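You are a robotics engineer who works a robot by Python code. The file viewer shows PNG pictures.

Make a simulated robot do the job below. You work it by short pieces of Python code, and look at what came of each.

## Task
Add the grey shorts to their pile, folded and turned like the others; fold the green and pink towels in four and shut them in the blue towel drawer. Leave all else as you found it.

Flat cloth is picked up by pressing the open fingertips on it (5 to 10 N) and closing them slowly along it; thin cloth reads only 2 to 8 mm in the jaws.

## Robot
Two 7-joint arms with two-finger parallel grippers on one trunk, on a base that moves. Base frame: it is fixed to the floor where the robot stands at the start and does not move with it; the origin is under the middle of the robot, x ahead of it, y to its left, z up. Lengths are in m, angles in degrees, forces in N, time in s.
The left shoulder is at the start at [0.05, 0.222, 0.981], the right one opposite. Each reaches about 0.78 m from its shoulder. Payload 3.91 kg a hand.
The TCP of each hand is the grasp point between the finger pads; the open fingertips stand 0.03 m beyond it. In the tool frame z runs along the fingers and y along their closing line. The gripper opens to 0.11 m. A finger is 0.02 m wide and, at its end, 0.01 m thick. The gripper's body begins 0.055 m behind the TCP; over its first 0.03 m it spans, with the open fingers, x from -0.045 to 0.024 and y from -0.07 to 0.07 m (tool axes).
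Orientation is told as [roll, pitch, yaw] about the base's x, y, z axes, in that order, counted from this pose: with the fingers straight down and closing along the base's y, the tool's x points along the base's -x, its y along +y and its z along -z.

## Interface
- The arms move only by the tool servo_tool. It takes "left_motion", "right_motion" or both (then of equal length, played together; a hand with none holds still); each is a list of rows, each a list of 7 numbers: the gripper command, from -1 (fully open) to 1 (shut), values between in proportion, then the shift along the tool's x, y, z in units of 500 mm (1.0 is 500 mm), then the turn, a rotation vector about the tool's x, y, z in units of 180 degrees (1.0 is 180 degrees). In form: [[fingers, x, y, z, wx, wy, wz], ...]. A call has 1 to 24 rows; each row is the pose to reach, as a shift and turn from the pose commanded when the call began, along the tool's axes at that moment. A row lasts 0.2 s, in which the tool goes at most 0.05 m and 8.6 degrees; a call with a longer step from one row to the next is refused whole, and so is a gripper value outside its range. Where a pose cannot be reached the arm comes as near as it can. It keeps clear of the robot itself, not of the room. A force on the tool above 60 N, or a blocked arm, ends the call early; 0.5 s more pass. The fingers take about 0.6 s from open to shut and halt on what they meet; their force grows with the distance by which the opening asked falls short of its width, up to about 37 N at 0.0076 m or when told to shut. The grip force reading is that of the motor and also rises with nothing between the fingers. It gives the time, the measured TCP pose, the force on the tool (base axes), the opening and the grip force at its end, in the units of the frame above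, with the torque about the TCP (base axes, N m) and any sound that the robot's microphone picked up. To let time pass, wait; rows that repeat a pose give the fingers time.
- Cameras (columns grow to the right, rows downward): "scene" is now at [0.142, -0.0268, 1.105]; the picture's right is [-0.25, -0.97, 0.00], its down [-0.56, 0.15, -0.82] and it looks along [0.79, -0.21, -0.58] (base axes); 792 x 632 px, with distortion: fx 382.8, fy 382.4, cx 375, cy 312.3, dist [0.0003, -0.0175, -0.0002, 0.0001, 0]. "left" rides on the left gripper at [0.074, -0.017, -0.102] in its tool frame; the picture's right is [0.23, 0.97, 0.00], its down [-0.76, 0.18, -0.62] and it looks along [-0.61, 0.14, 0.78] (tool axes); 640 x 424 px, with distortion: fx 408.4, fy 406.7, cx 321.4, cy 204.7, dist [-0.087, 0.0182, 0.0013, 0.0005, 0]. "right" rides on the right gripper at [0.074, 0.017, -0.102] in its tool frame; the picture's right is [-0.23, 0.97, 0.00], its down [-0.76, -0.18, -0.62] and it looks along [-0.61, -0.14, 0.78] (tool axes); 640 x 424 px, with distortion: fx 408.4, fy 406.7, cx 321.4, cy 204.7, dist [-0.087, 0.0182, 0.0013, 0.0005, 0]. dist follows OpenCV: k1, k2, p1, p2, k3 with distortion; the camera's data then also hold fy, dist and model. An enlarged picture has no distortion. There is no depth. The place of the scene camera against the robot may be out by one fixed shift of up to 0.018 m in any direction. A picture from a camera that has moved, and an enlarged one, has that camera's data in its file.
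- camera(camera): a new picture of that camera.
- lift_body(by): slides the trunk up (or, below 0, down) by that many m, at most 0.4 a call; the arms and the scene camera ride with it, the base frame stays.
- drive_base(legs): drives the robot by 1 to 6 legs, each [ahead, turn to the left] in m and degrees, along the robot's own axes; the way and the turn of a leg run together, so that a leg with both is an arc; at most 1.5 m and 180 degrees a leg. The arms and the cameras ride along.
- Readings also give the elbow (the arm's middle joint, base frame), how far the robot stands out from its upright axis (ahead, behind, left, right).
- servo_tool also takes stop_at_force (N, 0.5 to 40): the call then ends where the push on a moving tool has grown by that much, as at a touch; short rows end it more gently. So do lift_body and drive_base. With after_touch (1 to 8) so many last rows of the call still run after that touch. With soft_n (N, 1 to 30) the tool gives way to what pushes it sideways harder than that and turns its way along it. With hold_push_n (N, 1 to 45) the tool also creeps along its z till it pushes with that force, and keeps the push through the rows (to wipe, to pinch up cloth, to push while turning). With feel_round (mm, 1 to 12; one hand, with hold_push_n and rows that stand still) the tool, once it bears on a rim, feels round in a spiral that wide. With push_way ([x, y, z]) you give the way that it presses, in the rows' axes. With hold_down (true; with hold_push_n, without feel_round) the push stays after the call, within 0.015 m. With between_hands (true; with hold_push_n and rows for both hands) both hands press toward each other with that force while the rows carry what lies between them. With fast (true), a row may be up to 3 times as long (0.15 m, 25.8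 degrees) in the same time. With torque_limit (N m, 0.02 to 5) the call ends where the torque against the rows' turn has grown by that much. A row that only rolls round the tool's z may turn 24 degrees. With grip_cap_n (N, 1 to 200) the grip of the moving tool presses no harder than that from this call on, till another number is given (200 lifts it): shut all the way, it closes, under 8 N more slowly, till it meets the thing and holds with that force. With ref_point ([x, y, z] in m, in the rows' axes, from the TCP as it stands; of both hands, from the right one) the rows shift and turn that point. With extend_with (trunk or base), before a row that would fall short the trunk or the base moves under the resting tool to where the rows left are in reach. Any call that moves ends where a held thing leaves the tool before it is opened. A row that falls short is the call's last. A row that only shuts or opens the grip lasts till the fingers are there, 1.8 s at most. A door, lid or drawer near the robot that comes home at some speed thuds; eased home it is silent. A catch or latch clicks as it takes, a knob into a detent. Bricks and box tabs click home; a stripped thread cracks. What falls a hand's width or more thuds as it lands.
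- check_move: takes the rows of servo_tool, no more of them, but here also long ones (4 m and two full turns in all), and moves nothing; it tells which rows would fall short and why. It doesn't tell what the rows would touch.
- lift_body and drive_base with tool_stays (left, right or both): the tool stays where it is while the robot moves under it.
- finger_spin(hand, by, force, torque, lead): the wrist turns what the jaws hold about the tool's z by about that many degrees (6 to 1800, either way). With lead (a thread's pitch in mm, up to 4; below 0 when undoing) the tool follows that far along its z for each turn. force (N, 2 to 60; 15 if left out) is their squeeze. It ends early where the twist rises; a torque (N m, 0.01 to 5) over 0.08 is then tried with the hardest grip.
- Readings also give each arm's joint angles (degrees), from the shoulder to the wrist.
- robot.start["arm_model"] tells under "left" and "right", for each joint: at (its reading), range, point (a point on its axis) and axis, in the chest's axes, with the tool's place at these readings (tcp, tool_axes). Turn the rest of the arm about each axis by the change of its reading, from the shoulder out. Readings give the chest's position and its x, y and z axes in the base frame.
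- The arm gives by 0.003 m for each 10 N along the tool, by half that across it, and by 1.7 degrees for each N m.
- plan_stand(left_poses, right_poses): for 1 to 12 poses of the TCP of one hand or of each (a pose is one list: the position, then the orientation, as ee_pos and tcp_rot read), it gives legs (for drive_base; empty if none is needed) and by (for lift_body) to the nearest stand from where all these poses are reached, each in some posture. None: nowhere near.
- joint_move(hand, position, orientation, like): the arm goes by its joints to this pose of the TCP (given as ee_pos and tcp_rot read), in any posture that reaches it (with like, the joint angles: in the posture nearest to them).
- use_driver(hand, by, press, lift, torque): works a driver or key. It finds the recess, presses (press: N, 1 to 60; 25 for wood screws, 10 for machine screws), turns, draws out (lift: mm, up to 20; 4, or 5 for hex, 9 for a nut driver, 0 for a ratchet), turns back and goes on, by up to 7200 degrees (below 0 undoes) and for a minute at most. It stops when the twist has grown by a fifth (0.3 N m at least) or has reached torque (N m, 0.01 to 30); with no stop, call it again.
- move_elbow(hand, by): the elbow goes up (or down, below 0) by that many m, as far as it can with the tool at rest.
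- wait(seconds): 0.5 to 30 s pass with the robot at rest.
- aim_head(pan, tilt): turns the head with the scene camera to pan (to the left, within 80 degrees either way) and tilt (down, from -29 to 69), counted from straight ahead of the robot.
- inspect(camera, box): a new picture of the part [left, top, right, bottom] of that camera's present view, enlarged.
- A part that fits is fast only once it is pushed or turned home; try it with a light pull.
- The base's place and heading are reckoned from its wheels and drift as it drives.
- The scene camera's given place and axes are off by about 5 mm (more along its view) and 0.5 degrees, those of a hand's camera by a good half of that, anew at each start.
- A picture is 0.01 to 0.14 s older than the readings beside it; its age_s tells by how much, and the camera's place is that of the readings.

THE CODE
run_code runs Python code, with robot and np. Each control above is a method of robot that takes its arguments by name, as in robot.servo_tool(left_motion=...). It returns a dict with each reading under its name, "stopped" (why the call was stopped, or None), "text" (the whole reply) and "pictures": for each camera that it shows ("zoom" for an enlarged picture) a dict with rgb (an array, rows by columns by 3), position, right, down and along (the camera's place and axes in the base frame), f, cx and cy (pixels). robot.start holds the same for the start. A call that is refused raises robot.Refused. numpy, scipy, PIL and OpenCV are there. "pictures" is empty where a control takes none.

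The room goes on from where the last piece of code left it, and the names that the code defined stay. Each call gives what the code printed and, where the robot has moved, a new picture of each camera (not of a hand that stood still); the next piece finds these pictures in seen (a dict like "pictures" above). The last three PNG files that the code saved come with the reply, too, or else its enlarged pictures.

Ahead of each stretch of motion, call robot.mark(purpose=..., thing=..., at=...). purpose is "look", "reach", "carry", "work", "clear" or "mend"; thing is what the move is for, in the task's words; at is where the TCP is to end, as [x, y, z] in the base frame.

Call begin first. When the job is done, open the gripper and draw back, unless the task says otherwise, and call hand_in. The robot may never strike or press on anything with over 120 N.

Request:
begin()

```text
The code runs in /workdir/runs/start0.
time: 0.0
left_ee_pos: [0.5072, 0.2342, 0.8222]
left_tcp_rot: [0.0, 0.0, 0.0]
left_wrist_force: [0.0, 0.0, 0.0]
left_wrist_torque: [0.0, 0.0, 0.0]
left_opening: 0.11
left_finger_force: 0.1
left_joint angles: [87.0, 42.8, -79.6, 85.1, 87.1, -98.1, 42.0]
left_elbow: [0.282, 0.41, 0.972]
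right_ee_pos: [0.4476, -0.1769, 0.8805]
right_tcp_rot: [0.0, 0.0, 0.0]
right_wrist_force: [0.0, 0.0, 0.0]
right_wrist_torque: [0.0, 0.0, 0.0]
right_opening: 0.11
right_finger_force: 0.0
right_joint angles: [101.1, 42.2, -87.8, 99.2, -80.3, 98.2, -122.1]
right_elbow: [0.279, -0.407, 1.026]
trunk travel left (down, up): [-0.223, 0.26]
robot x, y, heading: [-0.0018, 0.0016, 0.1]
stands out: [0.56, 0.29, 0.48, 0.47]
chest position: [0.0, 0.0, 0.9808]
chest axes: [[1.0, 0.0, 0.0], [0.0, 1.0, 0.0], [0.0, 0.0, 1.0]]
head pan, tilt: [-14.7, 35.4]
at 0 s; pictures: scene, right, left
```

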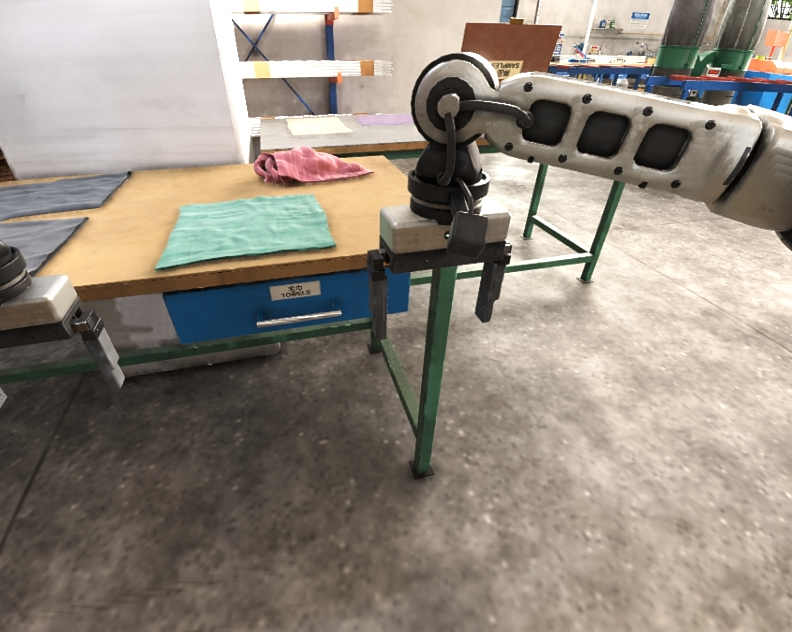

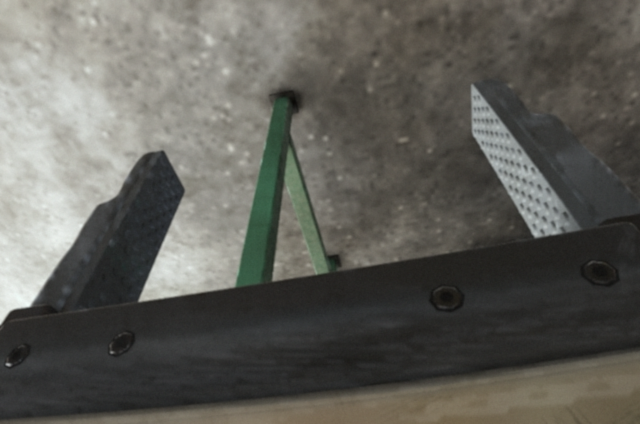

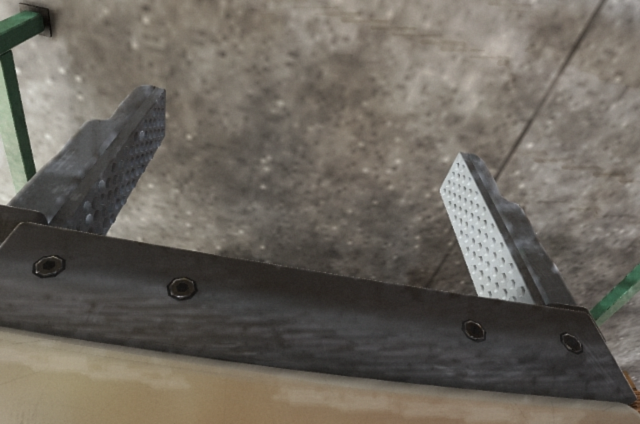

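```python
import json, pprint
s=robot.start
print({k:v for k,v in s.items() if k not in('pictures','text')})
for k,v in s['pictures'].items():
    print(k,{a:(b if a!='rgb' else b.shape) for a,b in v.items()})
from PIL import Image
Image.fromarray(s['pictures']['scene']['rgb']).save('start_scene.png')
robot.mark(purpose="look", thing="grey shorts and their pile", at=[0.5072,0.2342,0.8222])
r=robot.aim_head(pan=30,tilt=25)
print(r['text'])
```

```text
{'stopped': None, 'time': 0.0, 'left_ee_pos': [0.5072, 0.2342, 0.8222], 'left_tcp_rot': [0.0, 0.0, 0.0], 'left_wrist_force': [0.0, 0.0, 0.0], 'left_wrist_torque': [0.0, 0.0, 0.0], 'left_opening': 0.11, 'left_finger_force': 0.1, 'left_joint angles': [87.0, 42.8, -79.6, 85.1, 87.1, -98.1, 42.0], 'left_elbow': [0.282, 0.41, 0.972], 'right_ee_pos': [0.4476, -0.1769, 0.8805], 'right_tcp_rot': [0.0, 0.0, 0.0], 'right_wrist_force': [0.0, 0.0, 0.0], 'right_wrist_torque': [0.0, 0.0, 0.0], 'right_opening': 0.11, 'right_finger_force': 0.0, 'right_joint angles': [101.1, 42.2, -87.8, 99.2, -80.3, 98.2, -122.1], 'right_elbow': [0.279, -0.407, 1.026], 'trunk travel left (down, up)': [-0.223, 0.26], 'robot x, y, heading': [-0.0018, 0.0016, 0.1], 'stands out': [0.56, 0.29, 0.48, 0.47], 'chest position': [0.0, 0.0, 0.9808], 'chest axes': [[1.0, 0.0, 0.0], [0.0, 1.0, 0.0], [0.0, 0.0, 1.0]], 'head pan, tilt': [-14.7, 35.4], 'arm_model': {'left': {'at': [87.01, 42.82, -79.58, 85.15, 87.08, -98.11, 41.95], 'range': [[-66.0, 170.0], [-23.0, 147.0], [-147.0, 147.0], [2.0, 144.0], [-164.0, 164.0], [-115.0, 115.0], [-172.0, 172.0]], 'point': [[0.05, 0.1578, 0.0], [0.05, 0.2222, 0.0], [0.1154, 0.2829, -0.0034], [0.2815, 0.4101, -0.0085], [0.3629, 0.3639, 0.0036], [0.5071, 0.2344, 0.0314], [0.5071, 0.2343, -0.0236]], 'axis': [[0.0, -1.0, 0.0], [0.0521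, 0.0, 0.9986], [-0.7325, -0.6797, 0.0382], [0.0715, -0.1327, -0.9886], [-0.7365, 0.6613, -0.142], [-0.6681, -0.7441, 0.0001], [-0.0007, 0.0007, 1.0]], 'slides': [False, False, False, False, False, False, False], 'tcp': [0.5072, 0.2342, -0.1586], 'tool_axes': [[-1.0, -0.0006, -0.0007], [-0.0006, 1.0, -0.0007], [0.0007, -0.0007, -1.0]]}, 'right': {'at': [101.06, 42.19, -87.82, 99.16, -80.28, 98.16, -122.14], 'range': [[-66.0, 170.0], [-23.0, 147.0], [-147.0, 147.0], [2.0, 144.0], [-164.0, 164.0], [-115.0, 115.0], [-172.0, 172.0]], 'point': [[0.05, -0.1578, 0.0], [0.05, -0.2222, 0.0], [0.1149, -0.2822, 0.0127], [0.2794, -0.4073, 0.0456], [0.3445, -0.341, 0.062], [0.4477, -0.1769, 0.0897], [0.4477, -0.1769, 0.0347]], 'axis': [[0.0, -1.0, 0.0], [0.1919, 0.0, -0.9814], [0.7272, -0.6715, 0.1422], [-0.2169, -0.0282, 0.9758], [0.5273, 0.8379, 0.1414], [-0.8464, 0.5326, 0.0003], [-0.0005, -0.0002, -1.0]], 'slides': [False, False, False, False, False, False, False], 'tcp': [0.4476, -0.1769, -0.1003], 'tool_axes': [[-1.0, 0.0007, 0.0005], [0.0007, 1.0, -0.0002], [-0.0005, -0.0002, -1.0]]}}}
scene {'position': array([ 0.142 , -0.0268,  1.105 ]), 'right': array([-0.2543, -0.9671,  0.    ]), 'down': array([-0.56  ,  0.1473, -0.8153]), 'along': array([ 0.7885, -0.2073, -0.5791]), 'f': 382.8, 'cx': 375.0, 'cy': 312.3, 'fy': 382.4, 'dist': array([ 0.0003, -0.0175, -0.0002,  0.0001,  0.    ]), 'model': 'radial', 'age_s': 0.043, 'rgb': (632, 792, 3)}
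right {'position': array([ 0.3737, -0.1601,  0.9825]), 'right': array([ 0.2294,  0.9733, -0.0011]), 'down': array([ 0.7618, -0.1788,  0.6226]), 'along': array([ 0.6058, -0.1437, -0.7825]), 'f': 408.4, 'cx': 321.4, 'cy': 204.7, 'fy': 406.7, 'dist': array([-0.087 ,  0.0182,  0.0013,  0.0005,  0.    ]), 'model': 'radial', 'age_s': 0.034, 'rgb': (424, 640, 3)}
left {'position': array([0.433, 0.217, 0.925]), 'right': array([-0.2259,  0.9741, -0.0014]), 'down': array([0.7617, 0.1775, 0.6231]), 'along': array([ 0.6073,  0.1397, -0.7821]), 'f': 408.4, 'cx': 321.4, 'cy': 204.7, 'fy': 406.7, 'dist': array([-0.087 ,  0.0182,  0.0013,  0.0005,  0.    ]), 'model': 'radial', 'age_s': 0.023, 'rgb': (424, 640, 3)}
time: 1.5
left_ee_pos: [0.5072, 0.2342, 0.8222]
left_tcp_rot: [0.0, 0.0, 0.0]
left_wrist_force: [0.0, 0.0, 0.1]
left_wrist_torque: [-0.01, 0.01, 0.0]
left_opening: 0.11
left_finger_force: 0.1
left_joint angles: [87.0, 42.8, -79.6, 85.1, 87.1, -98.1, 42.0]
left_elbow: [0.282, 0.41, 0.972]
right_ee_pos: [0.4476, -0.1769, 0.8805]
right_tcp_rot: [0.0, 0.0, 0.0]
right_wrist_force: [0.1, 0.0, 0.0]
right_wrist_torque: [0.01, 0.02, -0.01]
right_opening: 0.11
right_finger_force: 0.1
right_joint angles: [101.1, 42.2, -87.8, 99.2, -80.3, 98.2, -122.1]
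right_elbow: [0.279, -0.407, 1.026]
trunk travel left (down, up): [-0.223, 0.26]
robot x, y, heading: [-0.0018, 0.0016, 0.1]
stands out: [0.56, 0.29, 0.48, 0.47]
chest position: [0.0, 0.0, 0.9808]
chest axes: [[1.0, 0.0, 0.0], [0.0, 1.0, 0.0], [0.0, 0.0, 1.0]]
head pan, tilt: [29.9, 25.0]
at 2 s; pictures: scene, start_scene.png
```

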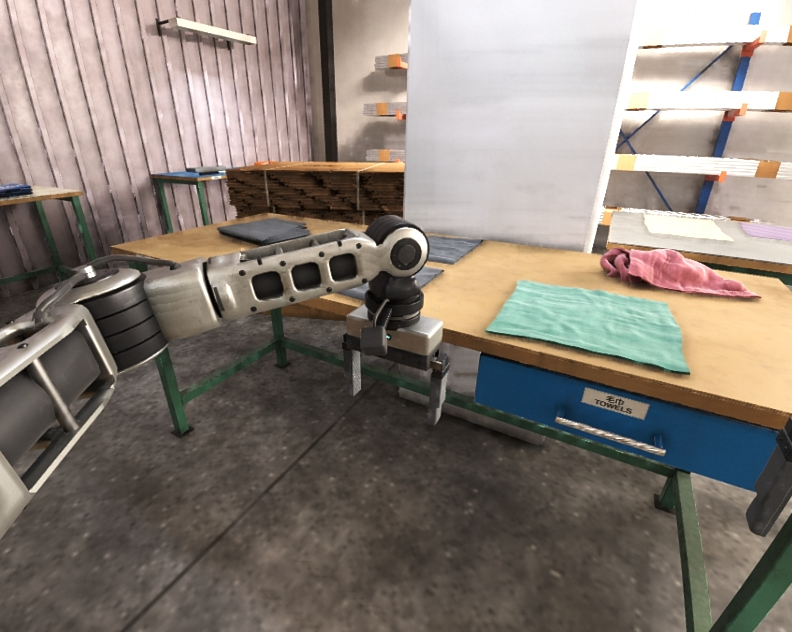

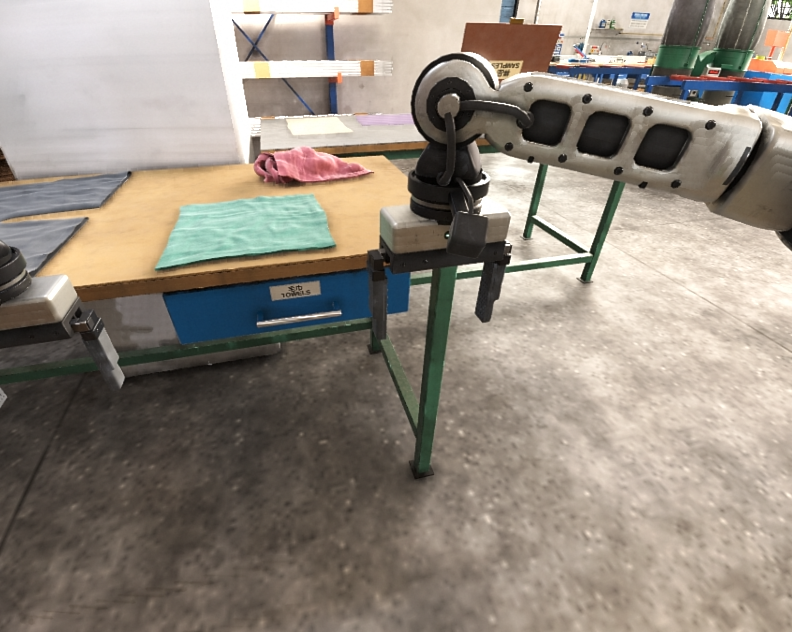

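```python
import cv2
from scipy.spatial.transform import Rotation as Rot
np.set_printoptions(precision=4,suppress=True,linewidth=150)
def K_(c): return np.array([[c['f'],0,c['cx']],[0,c.get('fy',c['f']),c['cy']],[0,0,1.]])
def D_(c):
    d=c.get('dist',None)
    return np.zeros(5) if d is None else np.array(d,float)
def ray(c,u,v):
    p=cv2.undistortPoints(np.array([[[u,v]]],float),K_(c),D_(c))[0,0]
    d=np.array(c['right'])*p[0]+np.array(c['down'])*p[1]+np.array(c['along'])
    return d/np.linalg.norm(d)
def atz(c,u,v,z):
    d=ray(c,u,v);o=np.array(c['position']);return o+d*(z-o[2])/d[2]
def proj(c,P):
    P=np.atleast_2d(np.array(P,float))-np.array(c['position'])
    q=np.stack([P@np.array(c['right']),P@np.array(c['down']),P@np.array(c['along'])],1)
    uv,_=cv2.projectPoints(q,np.zeros(3),np.zeros(3),K_(c),D_(c))
    return uv[:,0]
def tri(obs):
    A=np.zeros((3,3));b=np.zeros(3)
    for c,u,v in obs:
        d=ray(c,u,v);M=np.eye(3)-np.outer(d,d);A+=M;b+=M@np.array(c['position'])
    P=np.linalg.solve(A,b)
    return P,[float(np.linalg.norm(np.cross(P-np.array(c['position']),ray(c,u,v)))) for c,u,v in obs]
def ortho(c,z,x0,x1,y0,y1,res=0.001,grid=0.05,name=None):
    # picture up = +x, picture left = +y
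    xs=np.arange(x1,x0,-res);ys=np.arange(y1,y0,-res)
    X,Y=np.meshgrid(xs,ys,indexing='ij')
    P=np.stack([X.ravel(),Y.ravel(),np.full(X.size,z)],1)-np.array(c['position'])
    q=np.stack([P@np.array(c['right']),P@np.array(c['down']),P@np.array(c['along'])],1)
    x=q[:,0]/q[:,2];y=q[:,1]/q[:,2];r2=x*x+y*y;k1,k2,p1,p2,k3=D_(c)[:5]
    f=1+k1*r2+k2*r2**2+k3*r2**3
    xd=x*f+2*p1*x*y+p2*(r2+2*x*x);yd=y*f+p1*(r2+2*y*y)+2*p2*x*y
    K=K_(c);u=K[0,0]*xd+K[0,2];v=K[1,1]*yd+K[1,2]
    bad=(q[:,2]<=0.01)|(r2>2.2);u[bad]=-10;v[bad]=-10
    im=cv2.remap(np.ascontiguousarray(c['rgb']),u.reshape(X.shape).astype('f4'),v.reshape(X.shape).astype('f4'),cv2.INTER_CUBIC)
    raw=im.copy()
    if grid:
        ov=im.copy()
        for gx in np.arange(np.ceil(x0/grid)*grid,x1,grid):
            i=int(round((x1-gx)/res));cv2.line(ov,(0,i),(im.shape[1],i),(255,255,255),1)
        for gy in np.arange(np.ceil(y0/grid)*grid,y1,grid):
            j=int(round((y1-gy)/res));cv2.line(ov,(j,0),(j,im.shape[0]),(255,255,255),1)
        im=cv2.addWeighted(ov,0.25,im,0.75,0)
        for gx in np.arange(np.ceil(x0/grid)*grid,x1,grid):
            i=int(round((x1-gx)/res));cv2.putText(im,'%.2f'%gx,(2,i-2),0,0.38,(255,255,0),1)
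        for gy in np.arange(np.ceil(y0/grid)*grid,y1,grid):
            j=int(round((y1-gy)/res));cv2.putText(im,'%.2f'%gy,(j+2,11),0,0.38,(255,255,0),1)
    if name: Image.fromarray(im).save(name)
    return raw
S0=robot.start['pictures']['scene'];S1=seen['scene']
print({k:v for k,v in S1.items() if k!='rgb'})
print('foot',atz(S0,421,470,0),'far foot',atz(S0,375,350,0),'left front',atz(S1,182,432,0),'left back',atz(S1,282,365,0), atz(S1,665,505,0))
z1=robot.inspect(camera='scene',box=[200,190,332,290])
z2=robot.inspect(camera='scene',box=[590,220,780,330])
z3=robot.inspect(camera='scene',box=[460,260,790,520])
```

```text
{'position': array([0.1369, 0.0556, 1.1248]), 'right': array([ 0.4984, -0.867 ,  0.    ]), 'down': array([-0.3661, -0.2105, -0.9065]), 'along': array([ 0.7859,  0.4518, -0.4223]), 'f': 382.8, 'cx': 375.0, 'cy': 312.3, 'fy': 382.4, 'dist': array([ 0.0003, -0.0175, -0.0002,  0.0001,  0.    ]), 'model': 'radial', 'age_s': 0.026}
foot [ 0.7778 -0.3439  0.    ] far foot [ 1.3707 -0.3498  0.    ] left front [0.8039 1.3668 0.    ] left back [1.3995 1.3576 0.    ] [ 1.3841 -0.3519  0.    ]
at 2 s; pictures: 004_zoom.png, 005_zoom.png, 006_zoom.png
```

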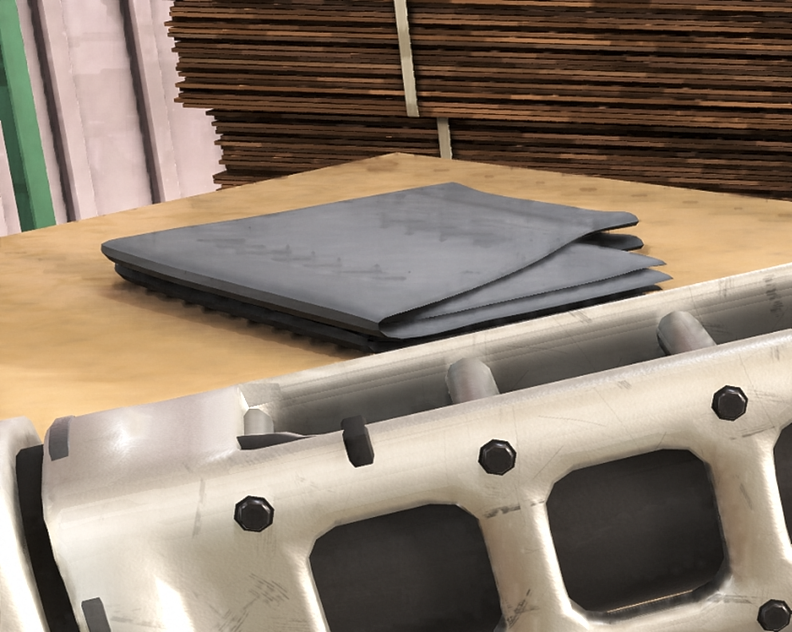

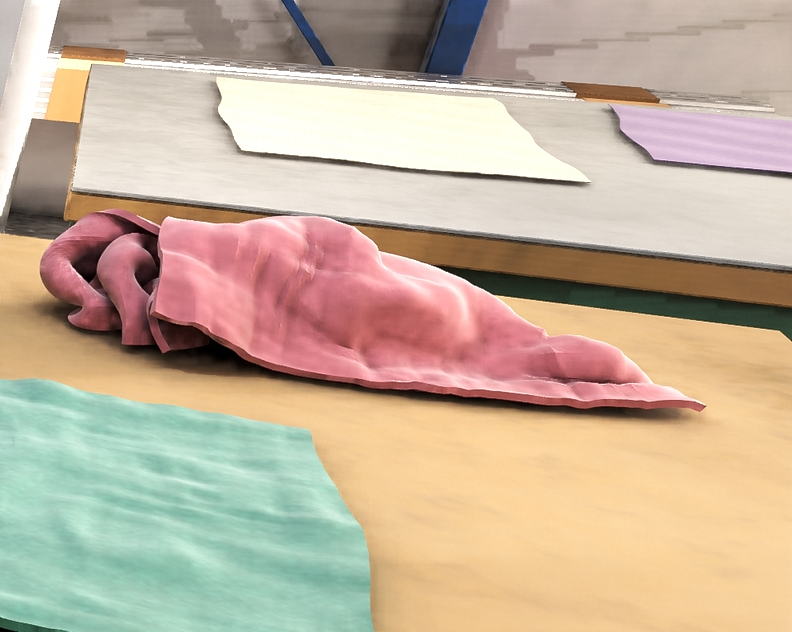

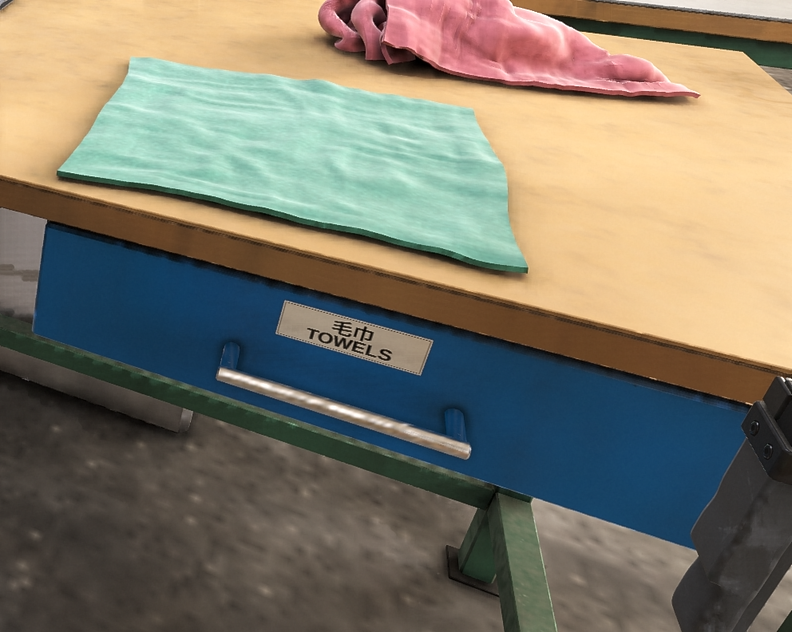

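```python
for a,b in [((156,268),(486,330)),((336,246),(690,373)),((313,195),(667,304)),((181,205),(519,281)),((372,172),(761,297)),((258,325),(556,419)),((341,314),(666,453)),((131,172),(483,240))]:
    print(tri([(S0,*a),(S1,*b)]))
for z in (0.70,0.73,0.76):
    print(z,atz(S0,385,156,z),atz(S1,110,247,z),atz(S1,266,214,z),atz(S0,200,275,z),atz(S1,600,368,z))
ortho(S1,0.73,0.6,1.6,-0.5,1.5,res=0.002,grid=0.1,name='o1.png');
ortho(S0,0.73,0.6,1.6,-0.5,1.5,res=0.002,grid=0.1,name='o0.png');
```

```text
(array([0.8309, 0.2006, 0.7715]), [0.0005011927395807595, 0.0005011927395808153])
(array([ 0.8371, -0.1294,  0.7738]), [0.002398302473907128, 0.0023983024739070028])
(array([ 1.1442, -0.123 ,  0.7779]), [0.0020297053021627767, 0.002029705302162915])
(array([1.1311, 0.1967, 0.7814]), [0.0015314595770008815, 0.0015314595770007358])
(array([ 1.2489, -0.309 ,  0.7961]), [0.0021644992579269093, 0.002164499257927075])
(array([0.7826, 0.0434, 0.6486]), [0.0014244575815262324, 0.0014244575815261589])
(array([ 0.7493, -0.1175,  0.6709]), [0.0029012648896763007, 0.0029012648896762543])
(array([1.5213, 0.3993, 0.7746]), [0.0013602726022748665, 0.0013602726022749864])
0.7 [ 1.8075 -0.5092  0.7   ] [0.936  1.7919 0.7   ] [1.7937 1.7457 0.7   ] [0.9199 0.1522 0.7   ] [ 0.9226 -0.013   0.7   ]
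0.73 [ 1.6841 -0.4735  0.73  ] [0.8795 1.6692 0.73  ] [1.6767 1.6263 0.73  ] [0.8623 0.139  0.73  ] [ 0.8671 -0.0082  0.73  ]
0.76 [ 1.5608 -0.4377  0.76  ] [0.8231 1.5466 0.76  ] [1.5597 1.507  0.76  ] [0.8047 0.1257 0.76  ] [ 0.8117 -0.0034  0.76  ]
at 2 s; pictures: o1.png, o0.png
```

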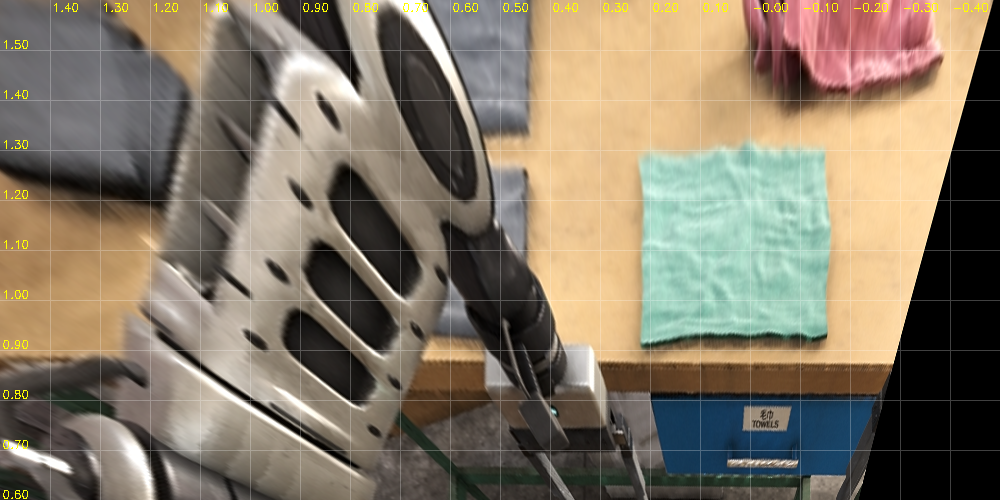

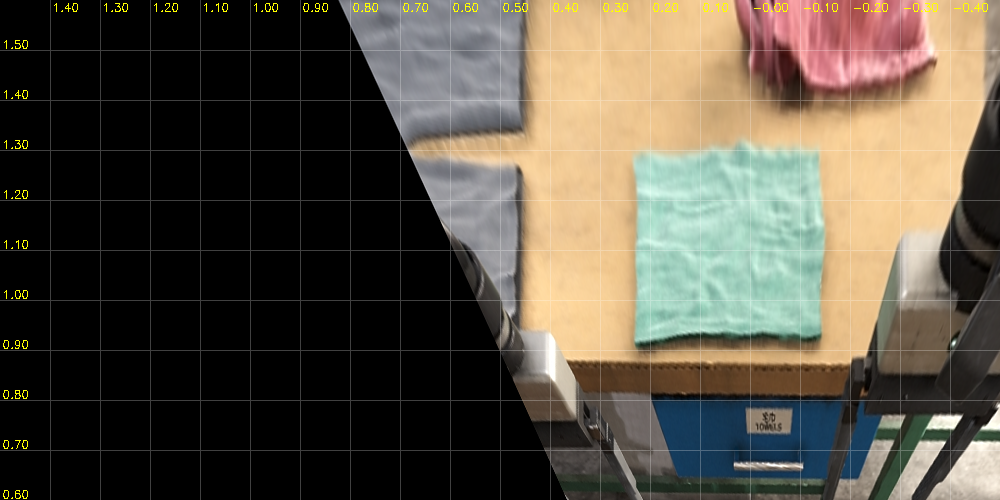

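```python
z1=robot.inspect(camera='scene',box=[0,140,132,245])
z2=robot.inspect(camera='scene',box=[140,130,272,235])
z3=robot.inspect(camera='scene',box=[320,210,500,330])
```

```text
at 2 s; pictures: 007_zoom.png, 008_zoom.png, 009_zoom.png
```

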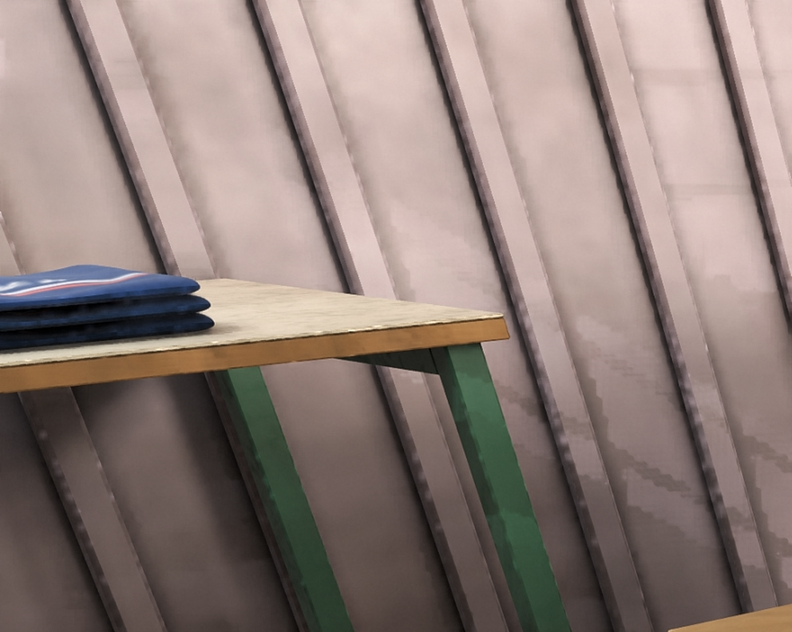

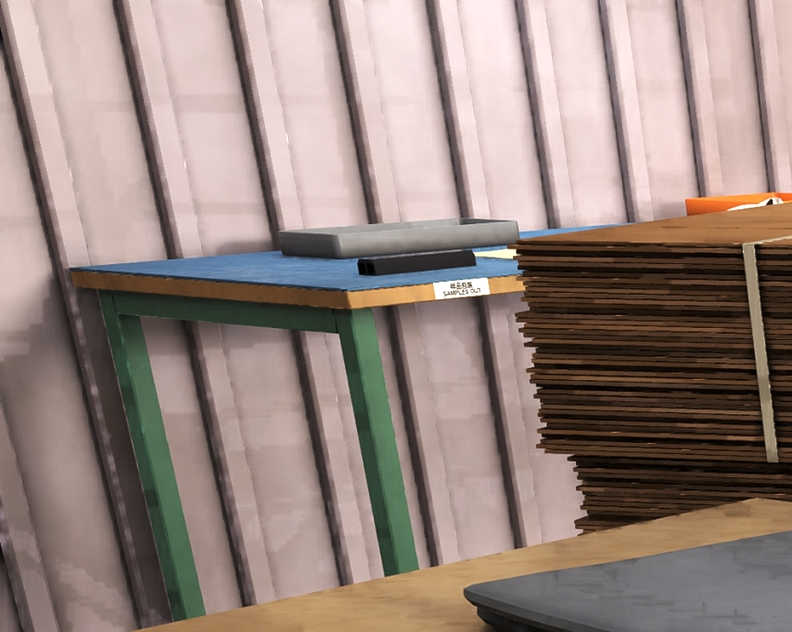

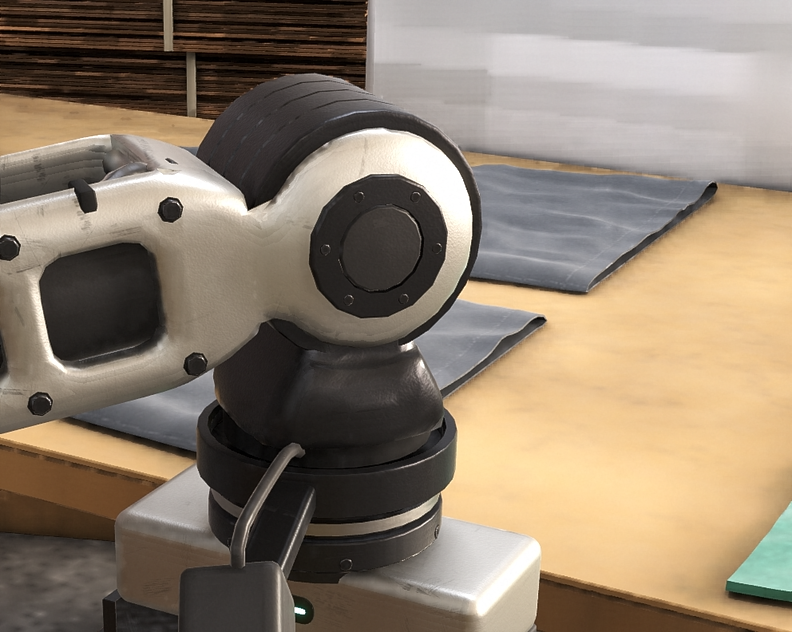

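```python
robot.mark(purpose="reach", thing="grey shorts", at=[0.5072,0.2342,1.02])
r=robot.lift_body(by=0.2)
def show(r,keys=None):
    for k in ['time','stopped','left_ee_pos','left_tcp_rot','left_wrist_force','left_opening','left_finger_force','left_elbow','left_joint angles','right_ee_pos','right_tcp_rot','right_wrist_force','right_opening','right_finger_force','right_elbow','right_joint angles','robot x, y, heading','chest position','stands out']:
        if k in r: print(k,r[k])
    for k in r:
        if 'sound' in k or 'hear' in k: print(k,r[k])
print(r['text'])
```

```text
time: 4.5
left_ee_pos: [0.507, 0.2341, 1.0215]
left_tcp_rot: [0.0, -0.1, 0.0]
left_wrist_force: [-0.5, 1.9, -0.5]
left_wrist_torque: [-0.19, -0.08, -0.02]
left_opening: 0.11
left_finger_force: 0.1
left_joint angles: [87.0, 42.9, -79.6, 85.3, 87.1, -98.0, 42.0]
left_elbow: [0.281, 0.41, 1.172]
right_ee_pos: [0.4476, -0.1769, 1.08]
right_tcp_rot: [0.0, 0.0, -0.1]
right_wrist_force: [-0.7, -0.9, -0.1]
right_wrist_torque: [0.16, -0.16, 0.07]
right_opening: 0.11
right_finger_force: 0.0
right_joint angles: [101.2, 42.2, -88.1, 99.2, -80.2, 97.9, -122.1]
right_elbow: [0.279, -0.408, 1.227]
trunk travel left (down, up): [-0.423, 0.06]
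robot x, y, heading: [-0.0018, 0.0016, 0.1]
stands out: [0.56, 0.29, 0.48, 0.47]
chest position: [0.0001, 0.0, 1.1809]
chest axes: [[1.0, 0.0, -0.0001], [0.0, 1.0, 0.0], [0.0001, 0.0, 1.0]]
head pan, tilt: [29.9, 25.0]
at 4 s; pictures: scene, right, left
```

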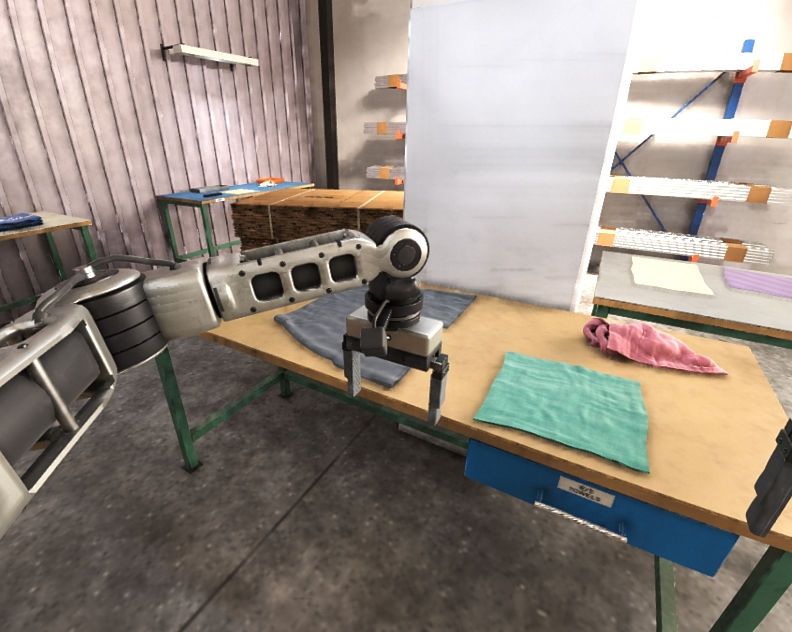

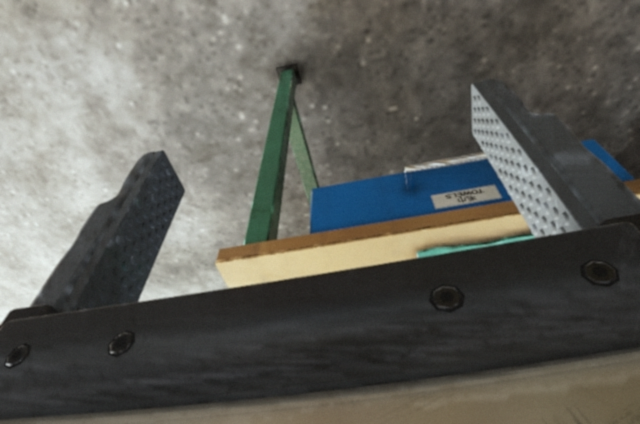

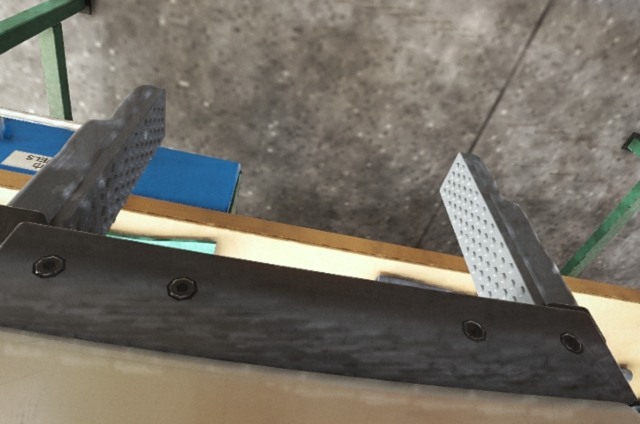

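```python
S2=seen['scene']
for a,b in [((486,330),(474,417)),((690,373),(648,471)),((667,304),(640,381)),((519,281),(506,352)),((761,297),(727,374)),((556,419),(535,504)),((666,453),(626,540)),((483,240),(477,295)),((110,247),(201,334))]:
    print(tri([(S1,*a),(S2,*b)]))
ortho(S2,0.765,0.6,1.6,-0.5,1.5,res=0.002,grid=0.1,name='o1.png');
z=robot.inspect(camera='scene',box=[260,270,490,400])
```

```text
(array([0.7719, 0.1881, 0.8021]), [1.347583997746622e-06, 1.3475839977989483e-06])
(array([ 0.7782, -0.1131,  0.8059]), [0.0007742619742139618, 0.0007742619742138847])
(array([ 1.1019, -0.1155,  0.7945]), [0.0001778549602463993, 0.00017785496024642789])
(array([1.0661, 0.1892, 0.8024]), [0.0012906398524002354, 0.0012906398524003084])
(array([ 1.2133, -0.2976,  0.8088]), [1.2569877344004529e-05, 1.2569877343911813e-05])
(array([0.7109, 0.0439, 0.703 ]), [0.0006753325566774762, 0.0006753325566774801])
(array([ 0.7143, -0.1063,  0.7005]), [0.0010335907761779687, 0.001033590776178051])
(array([1.4197, 0.3727, 0.8016]), [0.0010491273751465388, 0.0010491273751466429])
(array([0.4174, 0.5652, 1.0199]), [0.04787886379534781, 0.04787886379534782])
at 4 s; pictures: o1.png
```

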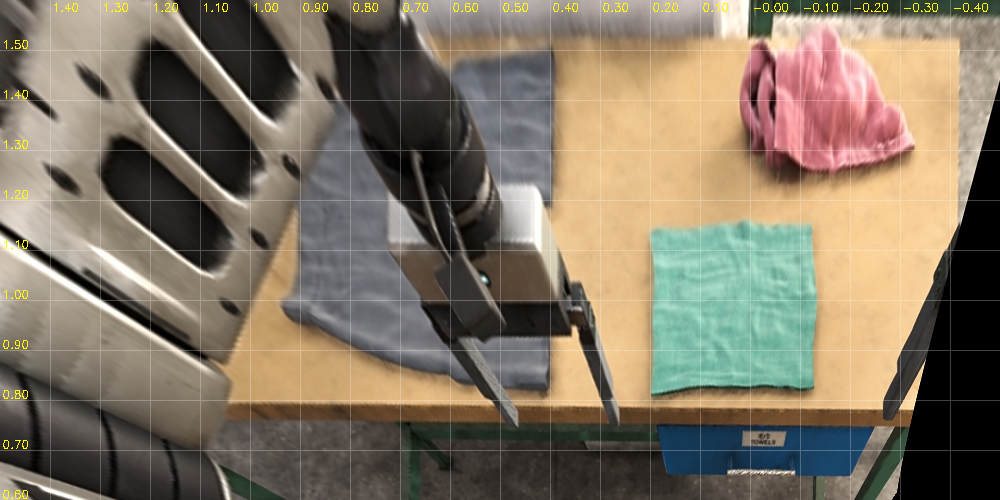

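```python
ortho(S1,0.825,0.7,1.5,0.7,1.6,res=0.001,grid=0.1,name='o1.png');
for p in [(217,229),(263,244),(308,228),(275,219)]: print(atz(S1,*p,0.825))
print(atz(S1,110,247,0.797),atz(S1,266,214,0.797),atz(S2,201,334,0.797),atz(S2,750,347,0.797))
robot.mark(purpose="look", thing="bench front and grey shorts", at=[0.507,0.234,1.02])
r=robot.aim_head(pan=0,tilt=58)
```

```text
[1.0172 1.1974 0.825 ]
[0.9491 0.9112 0.825 ]
[1.1872 0.9315 0.825 ]
[1.2475 1.1434 0.825 ]
[0.7535 1.3954 0.797 ] [1.4154 1.3598 0.797 ] [0.7366 0.985  0.797 ] [ 1.4388 -0.3943  0.797 ]
at 6 s; pictures: scene, o1.png
```

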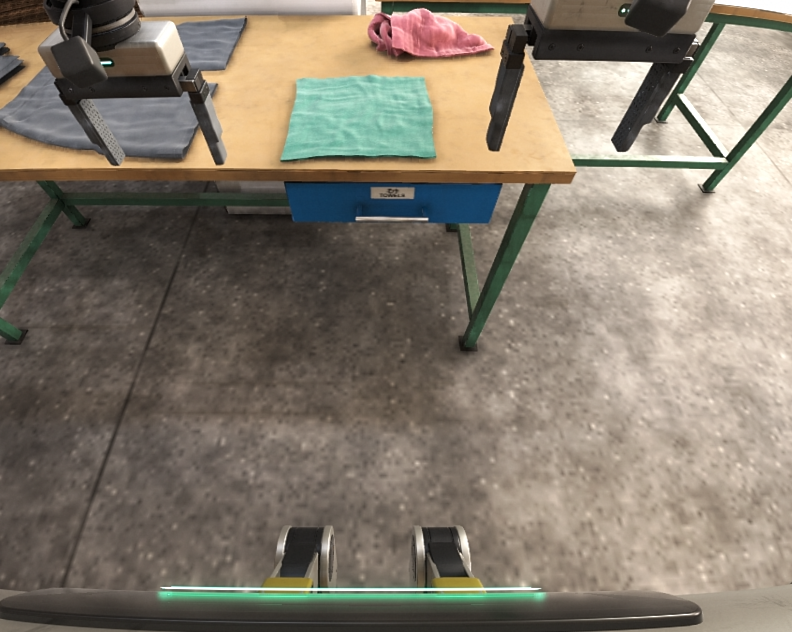

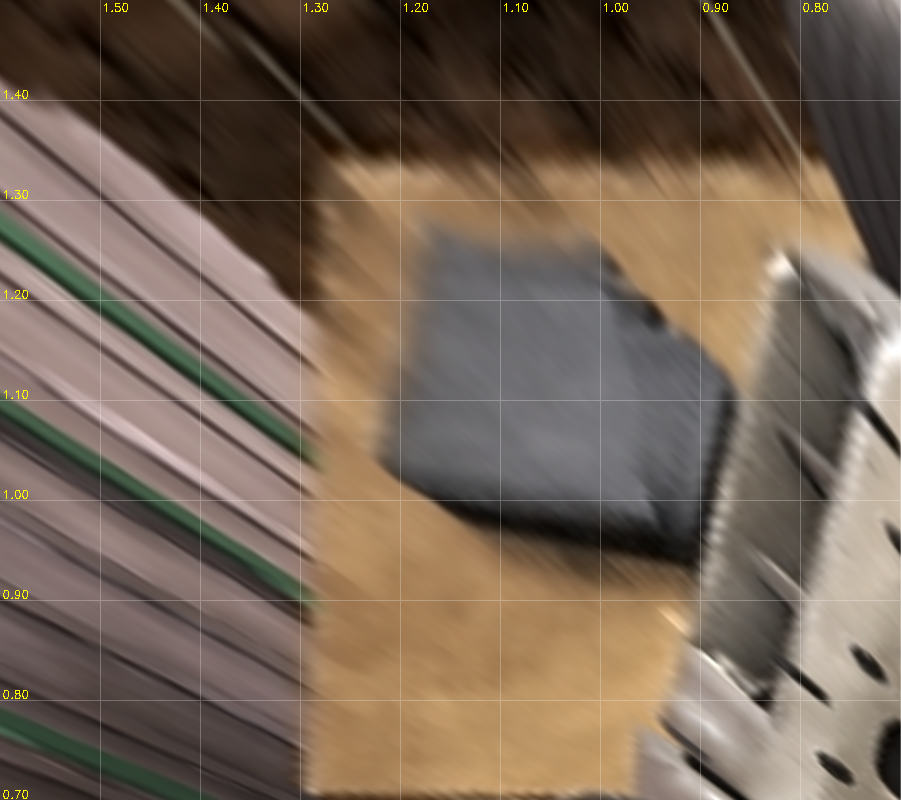

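```python
S3=seen['scene']
print(S3['position'], atz(S3,575,172,0.797), atz(S3,10,168,0.797), atz(S3,305,527,0.45))
robot.mark(purpose="reach", thing="grey shorts", at=[0.97,0.86,1.02])
a=np.radians(75)*0.15
r=robot.drive_base(legs=[[a,75],[0.412,0],[a,-75],[0.07,0]])
show(r)
```

```text
[0.1204 0.0001 1.2681] [ 0.7292 -0.3771  0.797 ] [0.747  0.7144 0.797 ] [0.1584 0.1311 0.45  ]
time 15.8
stopped None
left_ee_pos [0.9867, 0.8427, 1.0222]
left_tcp_rot [0.0, 0.0, -0.8]
left_wrist_force [-0.9, 0.6, -0.2]
left_opening 0.11
left_finger_force 0.0
left_elbow [0.763, 1.022, 1.172]
left_joint angles [86.9, 42.7, -79.4, 85.1, 87.0, -98.2, 41.9]
right_ee_pos [0.9208, 0.4326, 1.0801]
right_tcp_rot [0.0, 0.1, -0.9]
right_wrist_force [-0.6, -0.4, -1.7]
right_opening 0.11
right_finger_force 0.2
right_elbow [0.749, 0.205, 1.227]
right_joint angles [101.2, 42.2, -88.0, 99.1, -80.2, 98.0, -122.2]
robot x, y, heading [0.4781, 0.6173, -1.1]
chest position [0.4757, 0.6164, 1.1809]
stands out [0.56, 0.29, 0.48, 0.47]
at 16 s; pictures: scene, right, left
```

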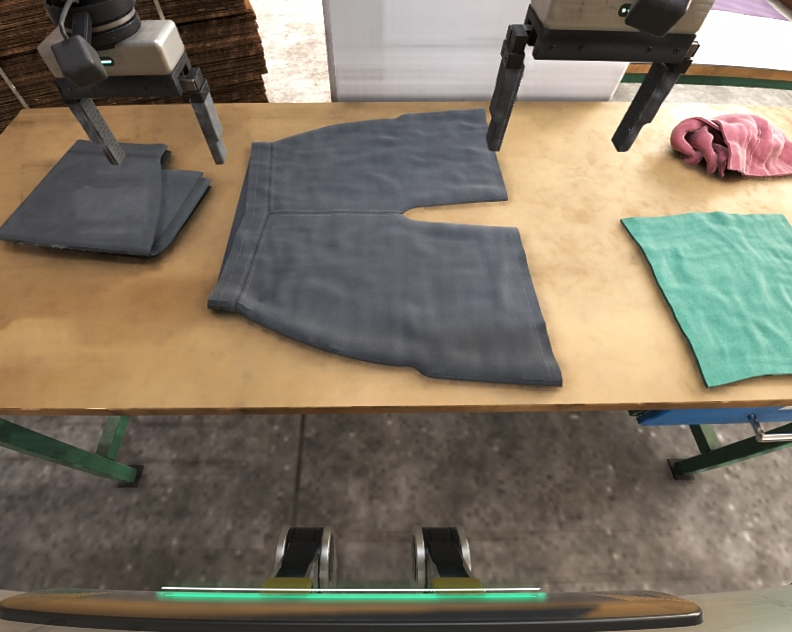

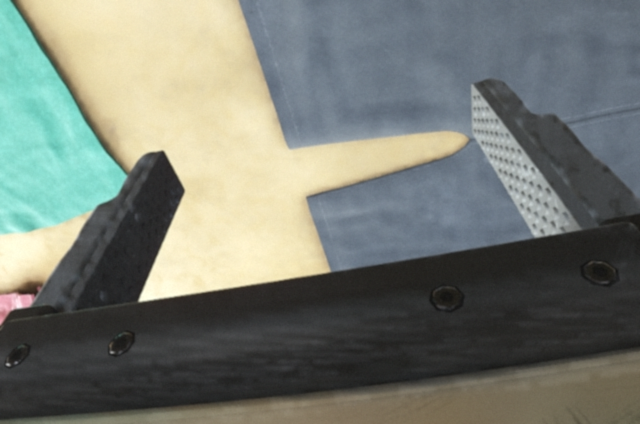

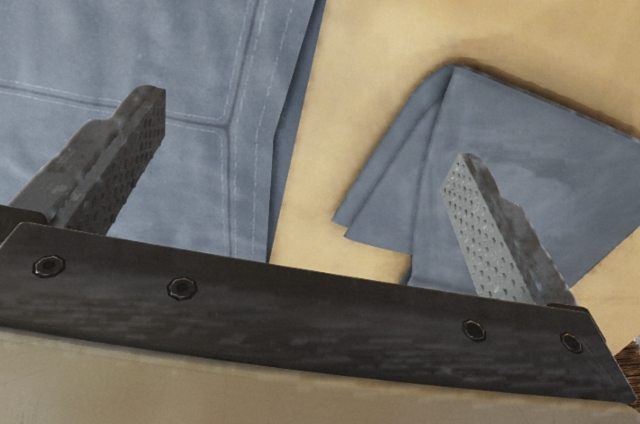

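```python
S4=seen['scene'];L4=seen['left'];R4=seen['right']
ortho(S4,0.80,0.68,1.5,0.1,1.35,res=0.001,grid=0.05,name='o1.png');
z=robot.inspect(camera='scene',box=[0,110,230,290]);Image.fromarray(z['pictures']['zoom']['rgb']).save('z1.png');Zp=z['pictures']['zoom']
z=robot.inspect(camera='scene',box=[110,130,242,270]);Image.fromarray(z['pictures']['zoom']['rgb']).save('z2.png');Zp2=z['pictures']['zoom']
```

```text
at 16 s; pictures: o1.png, z1.png, z2.png
```

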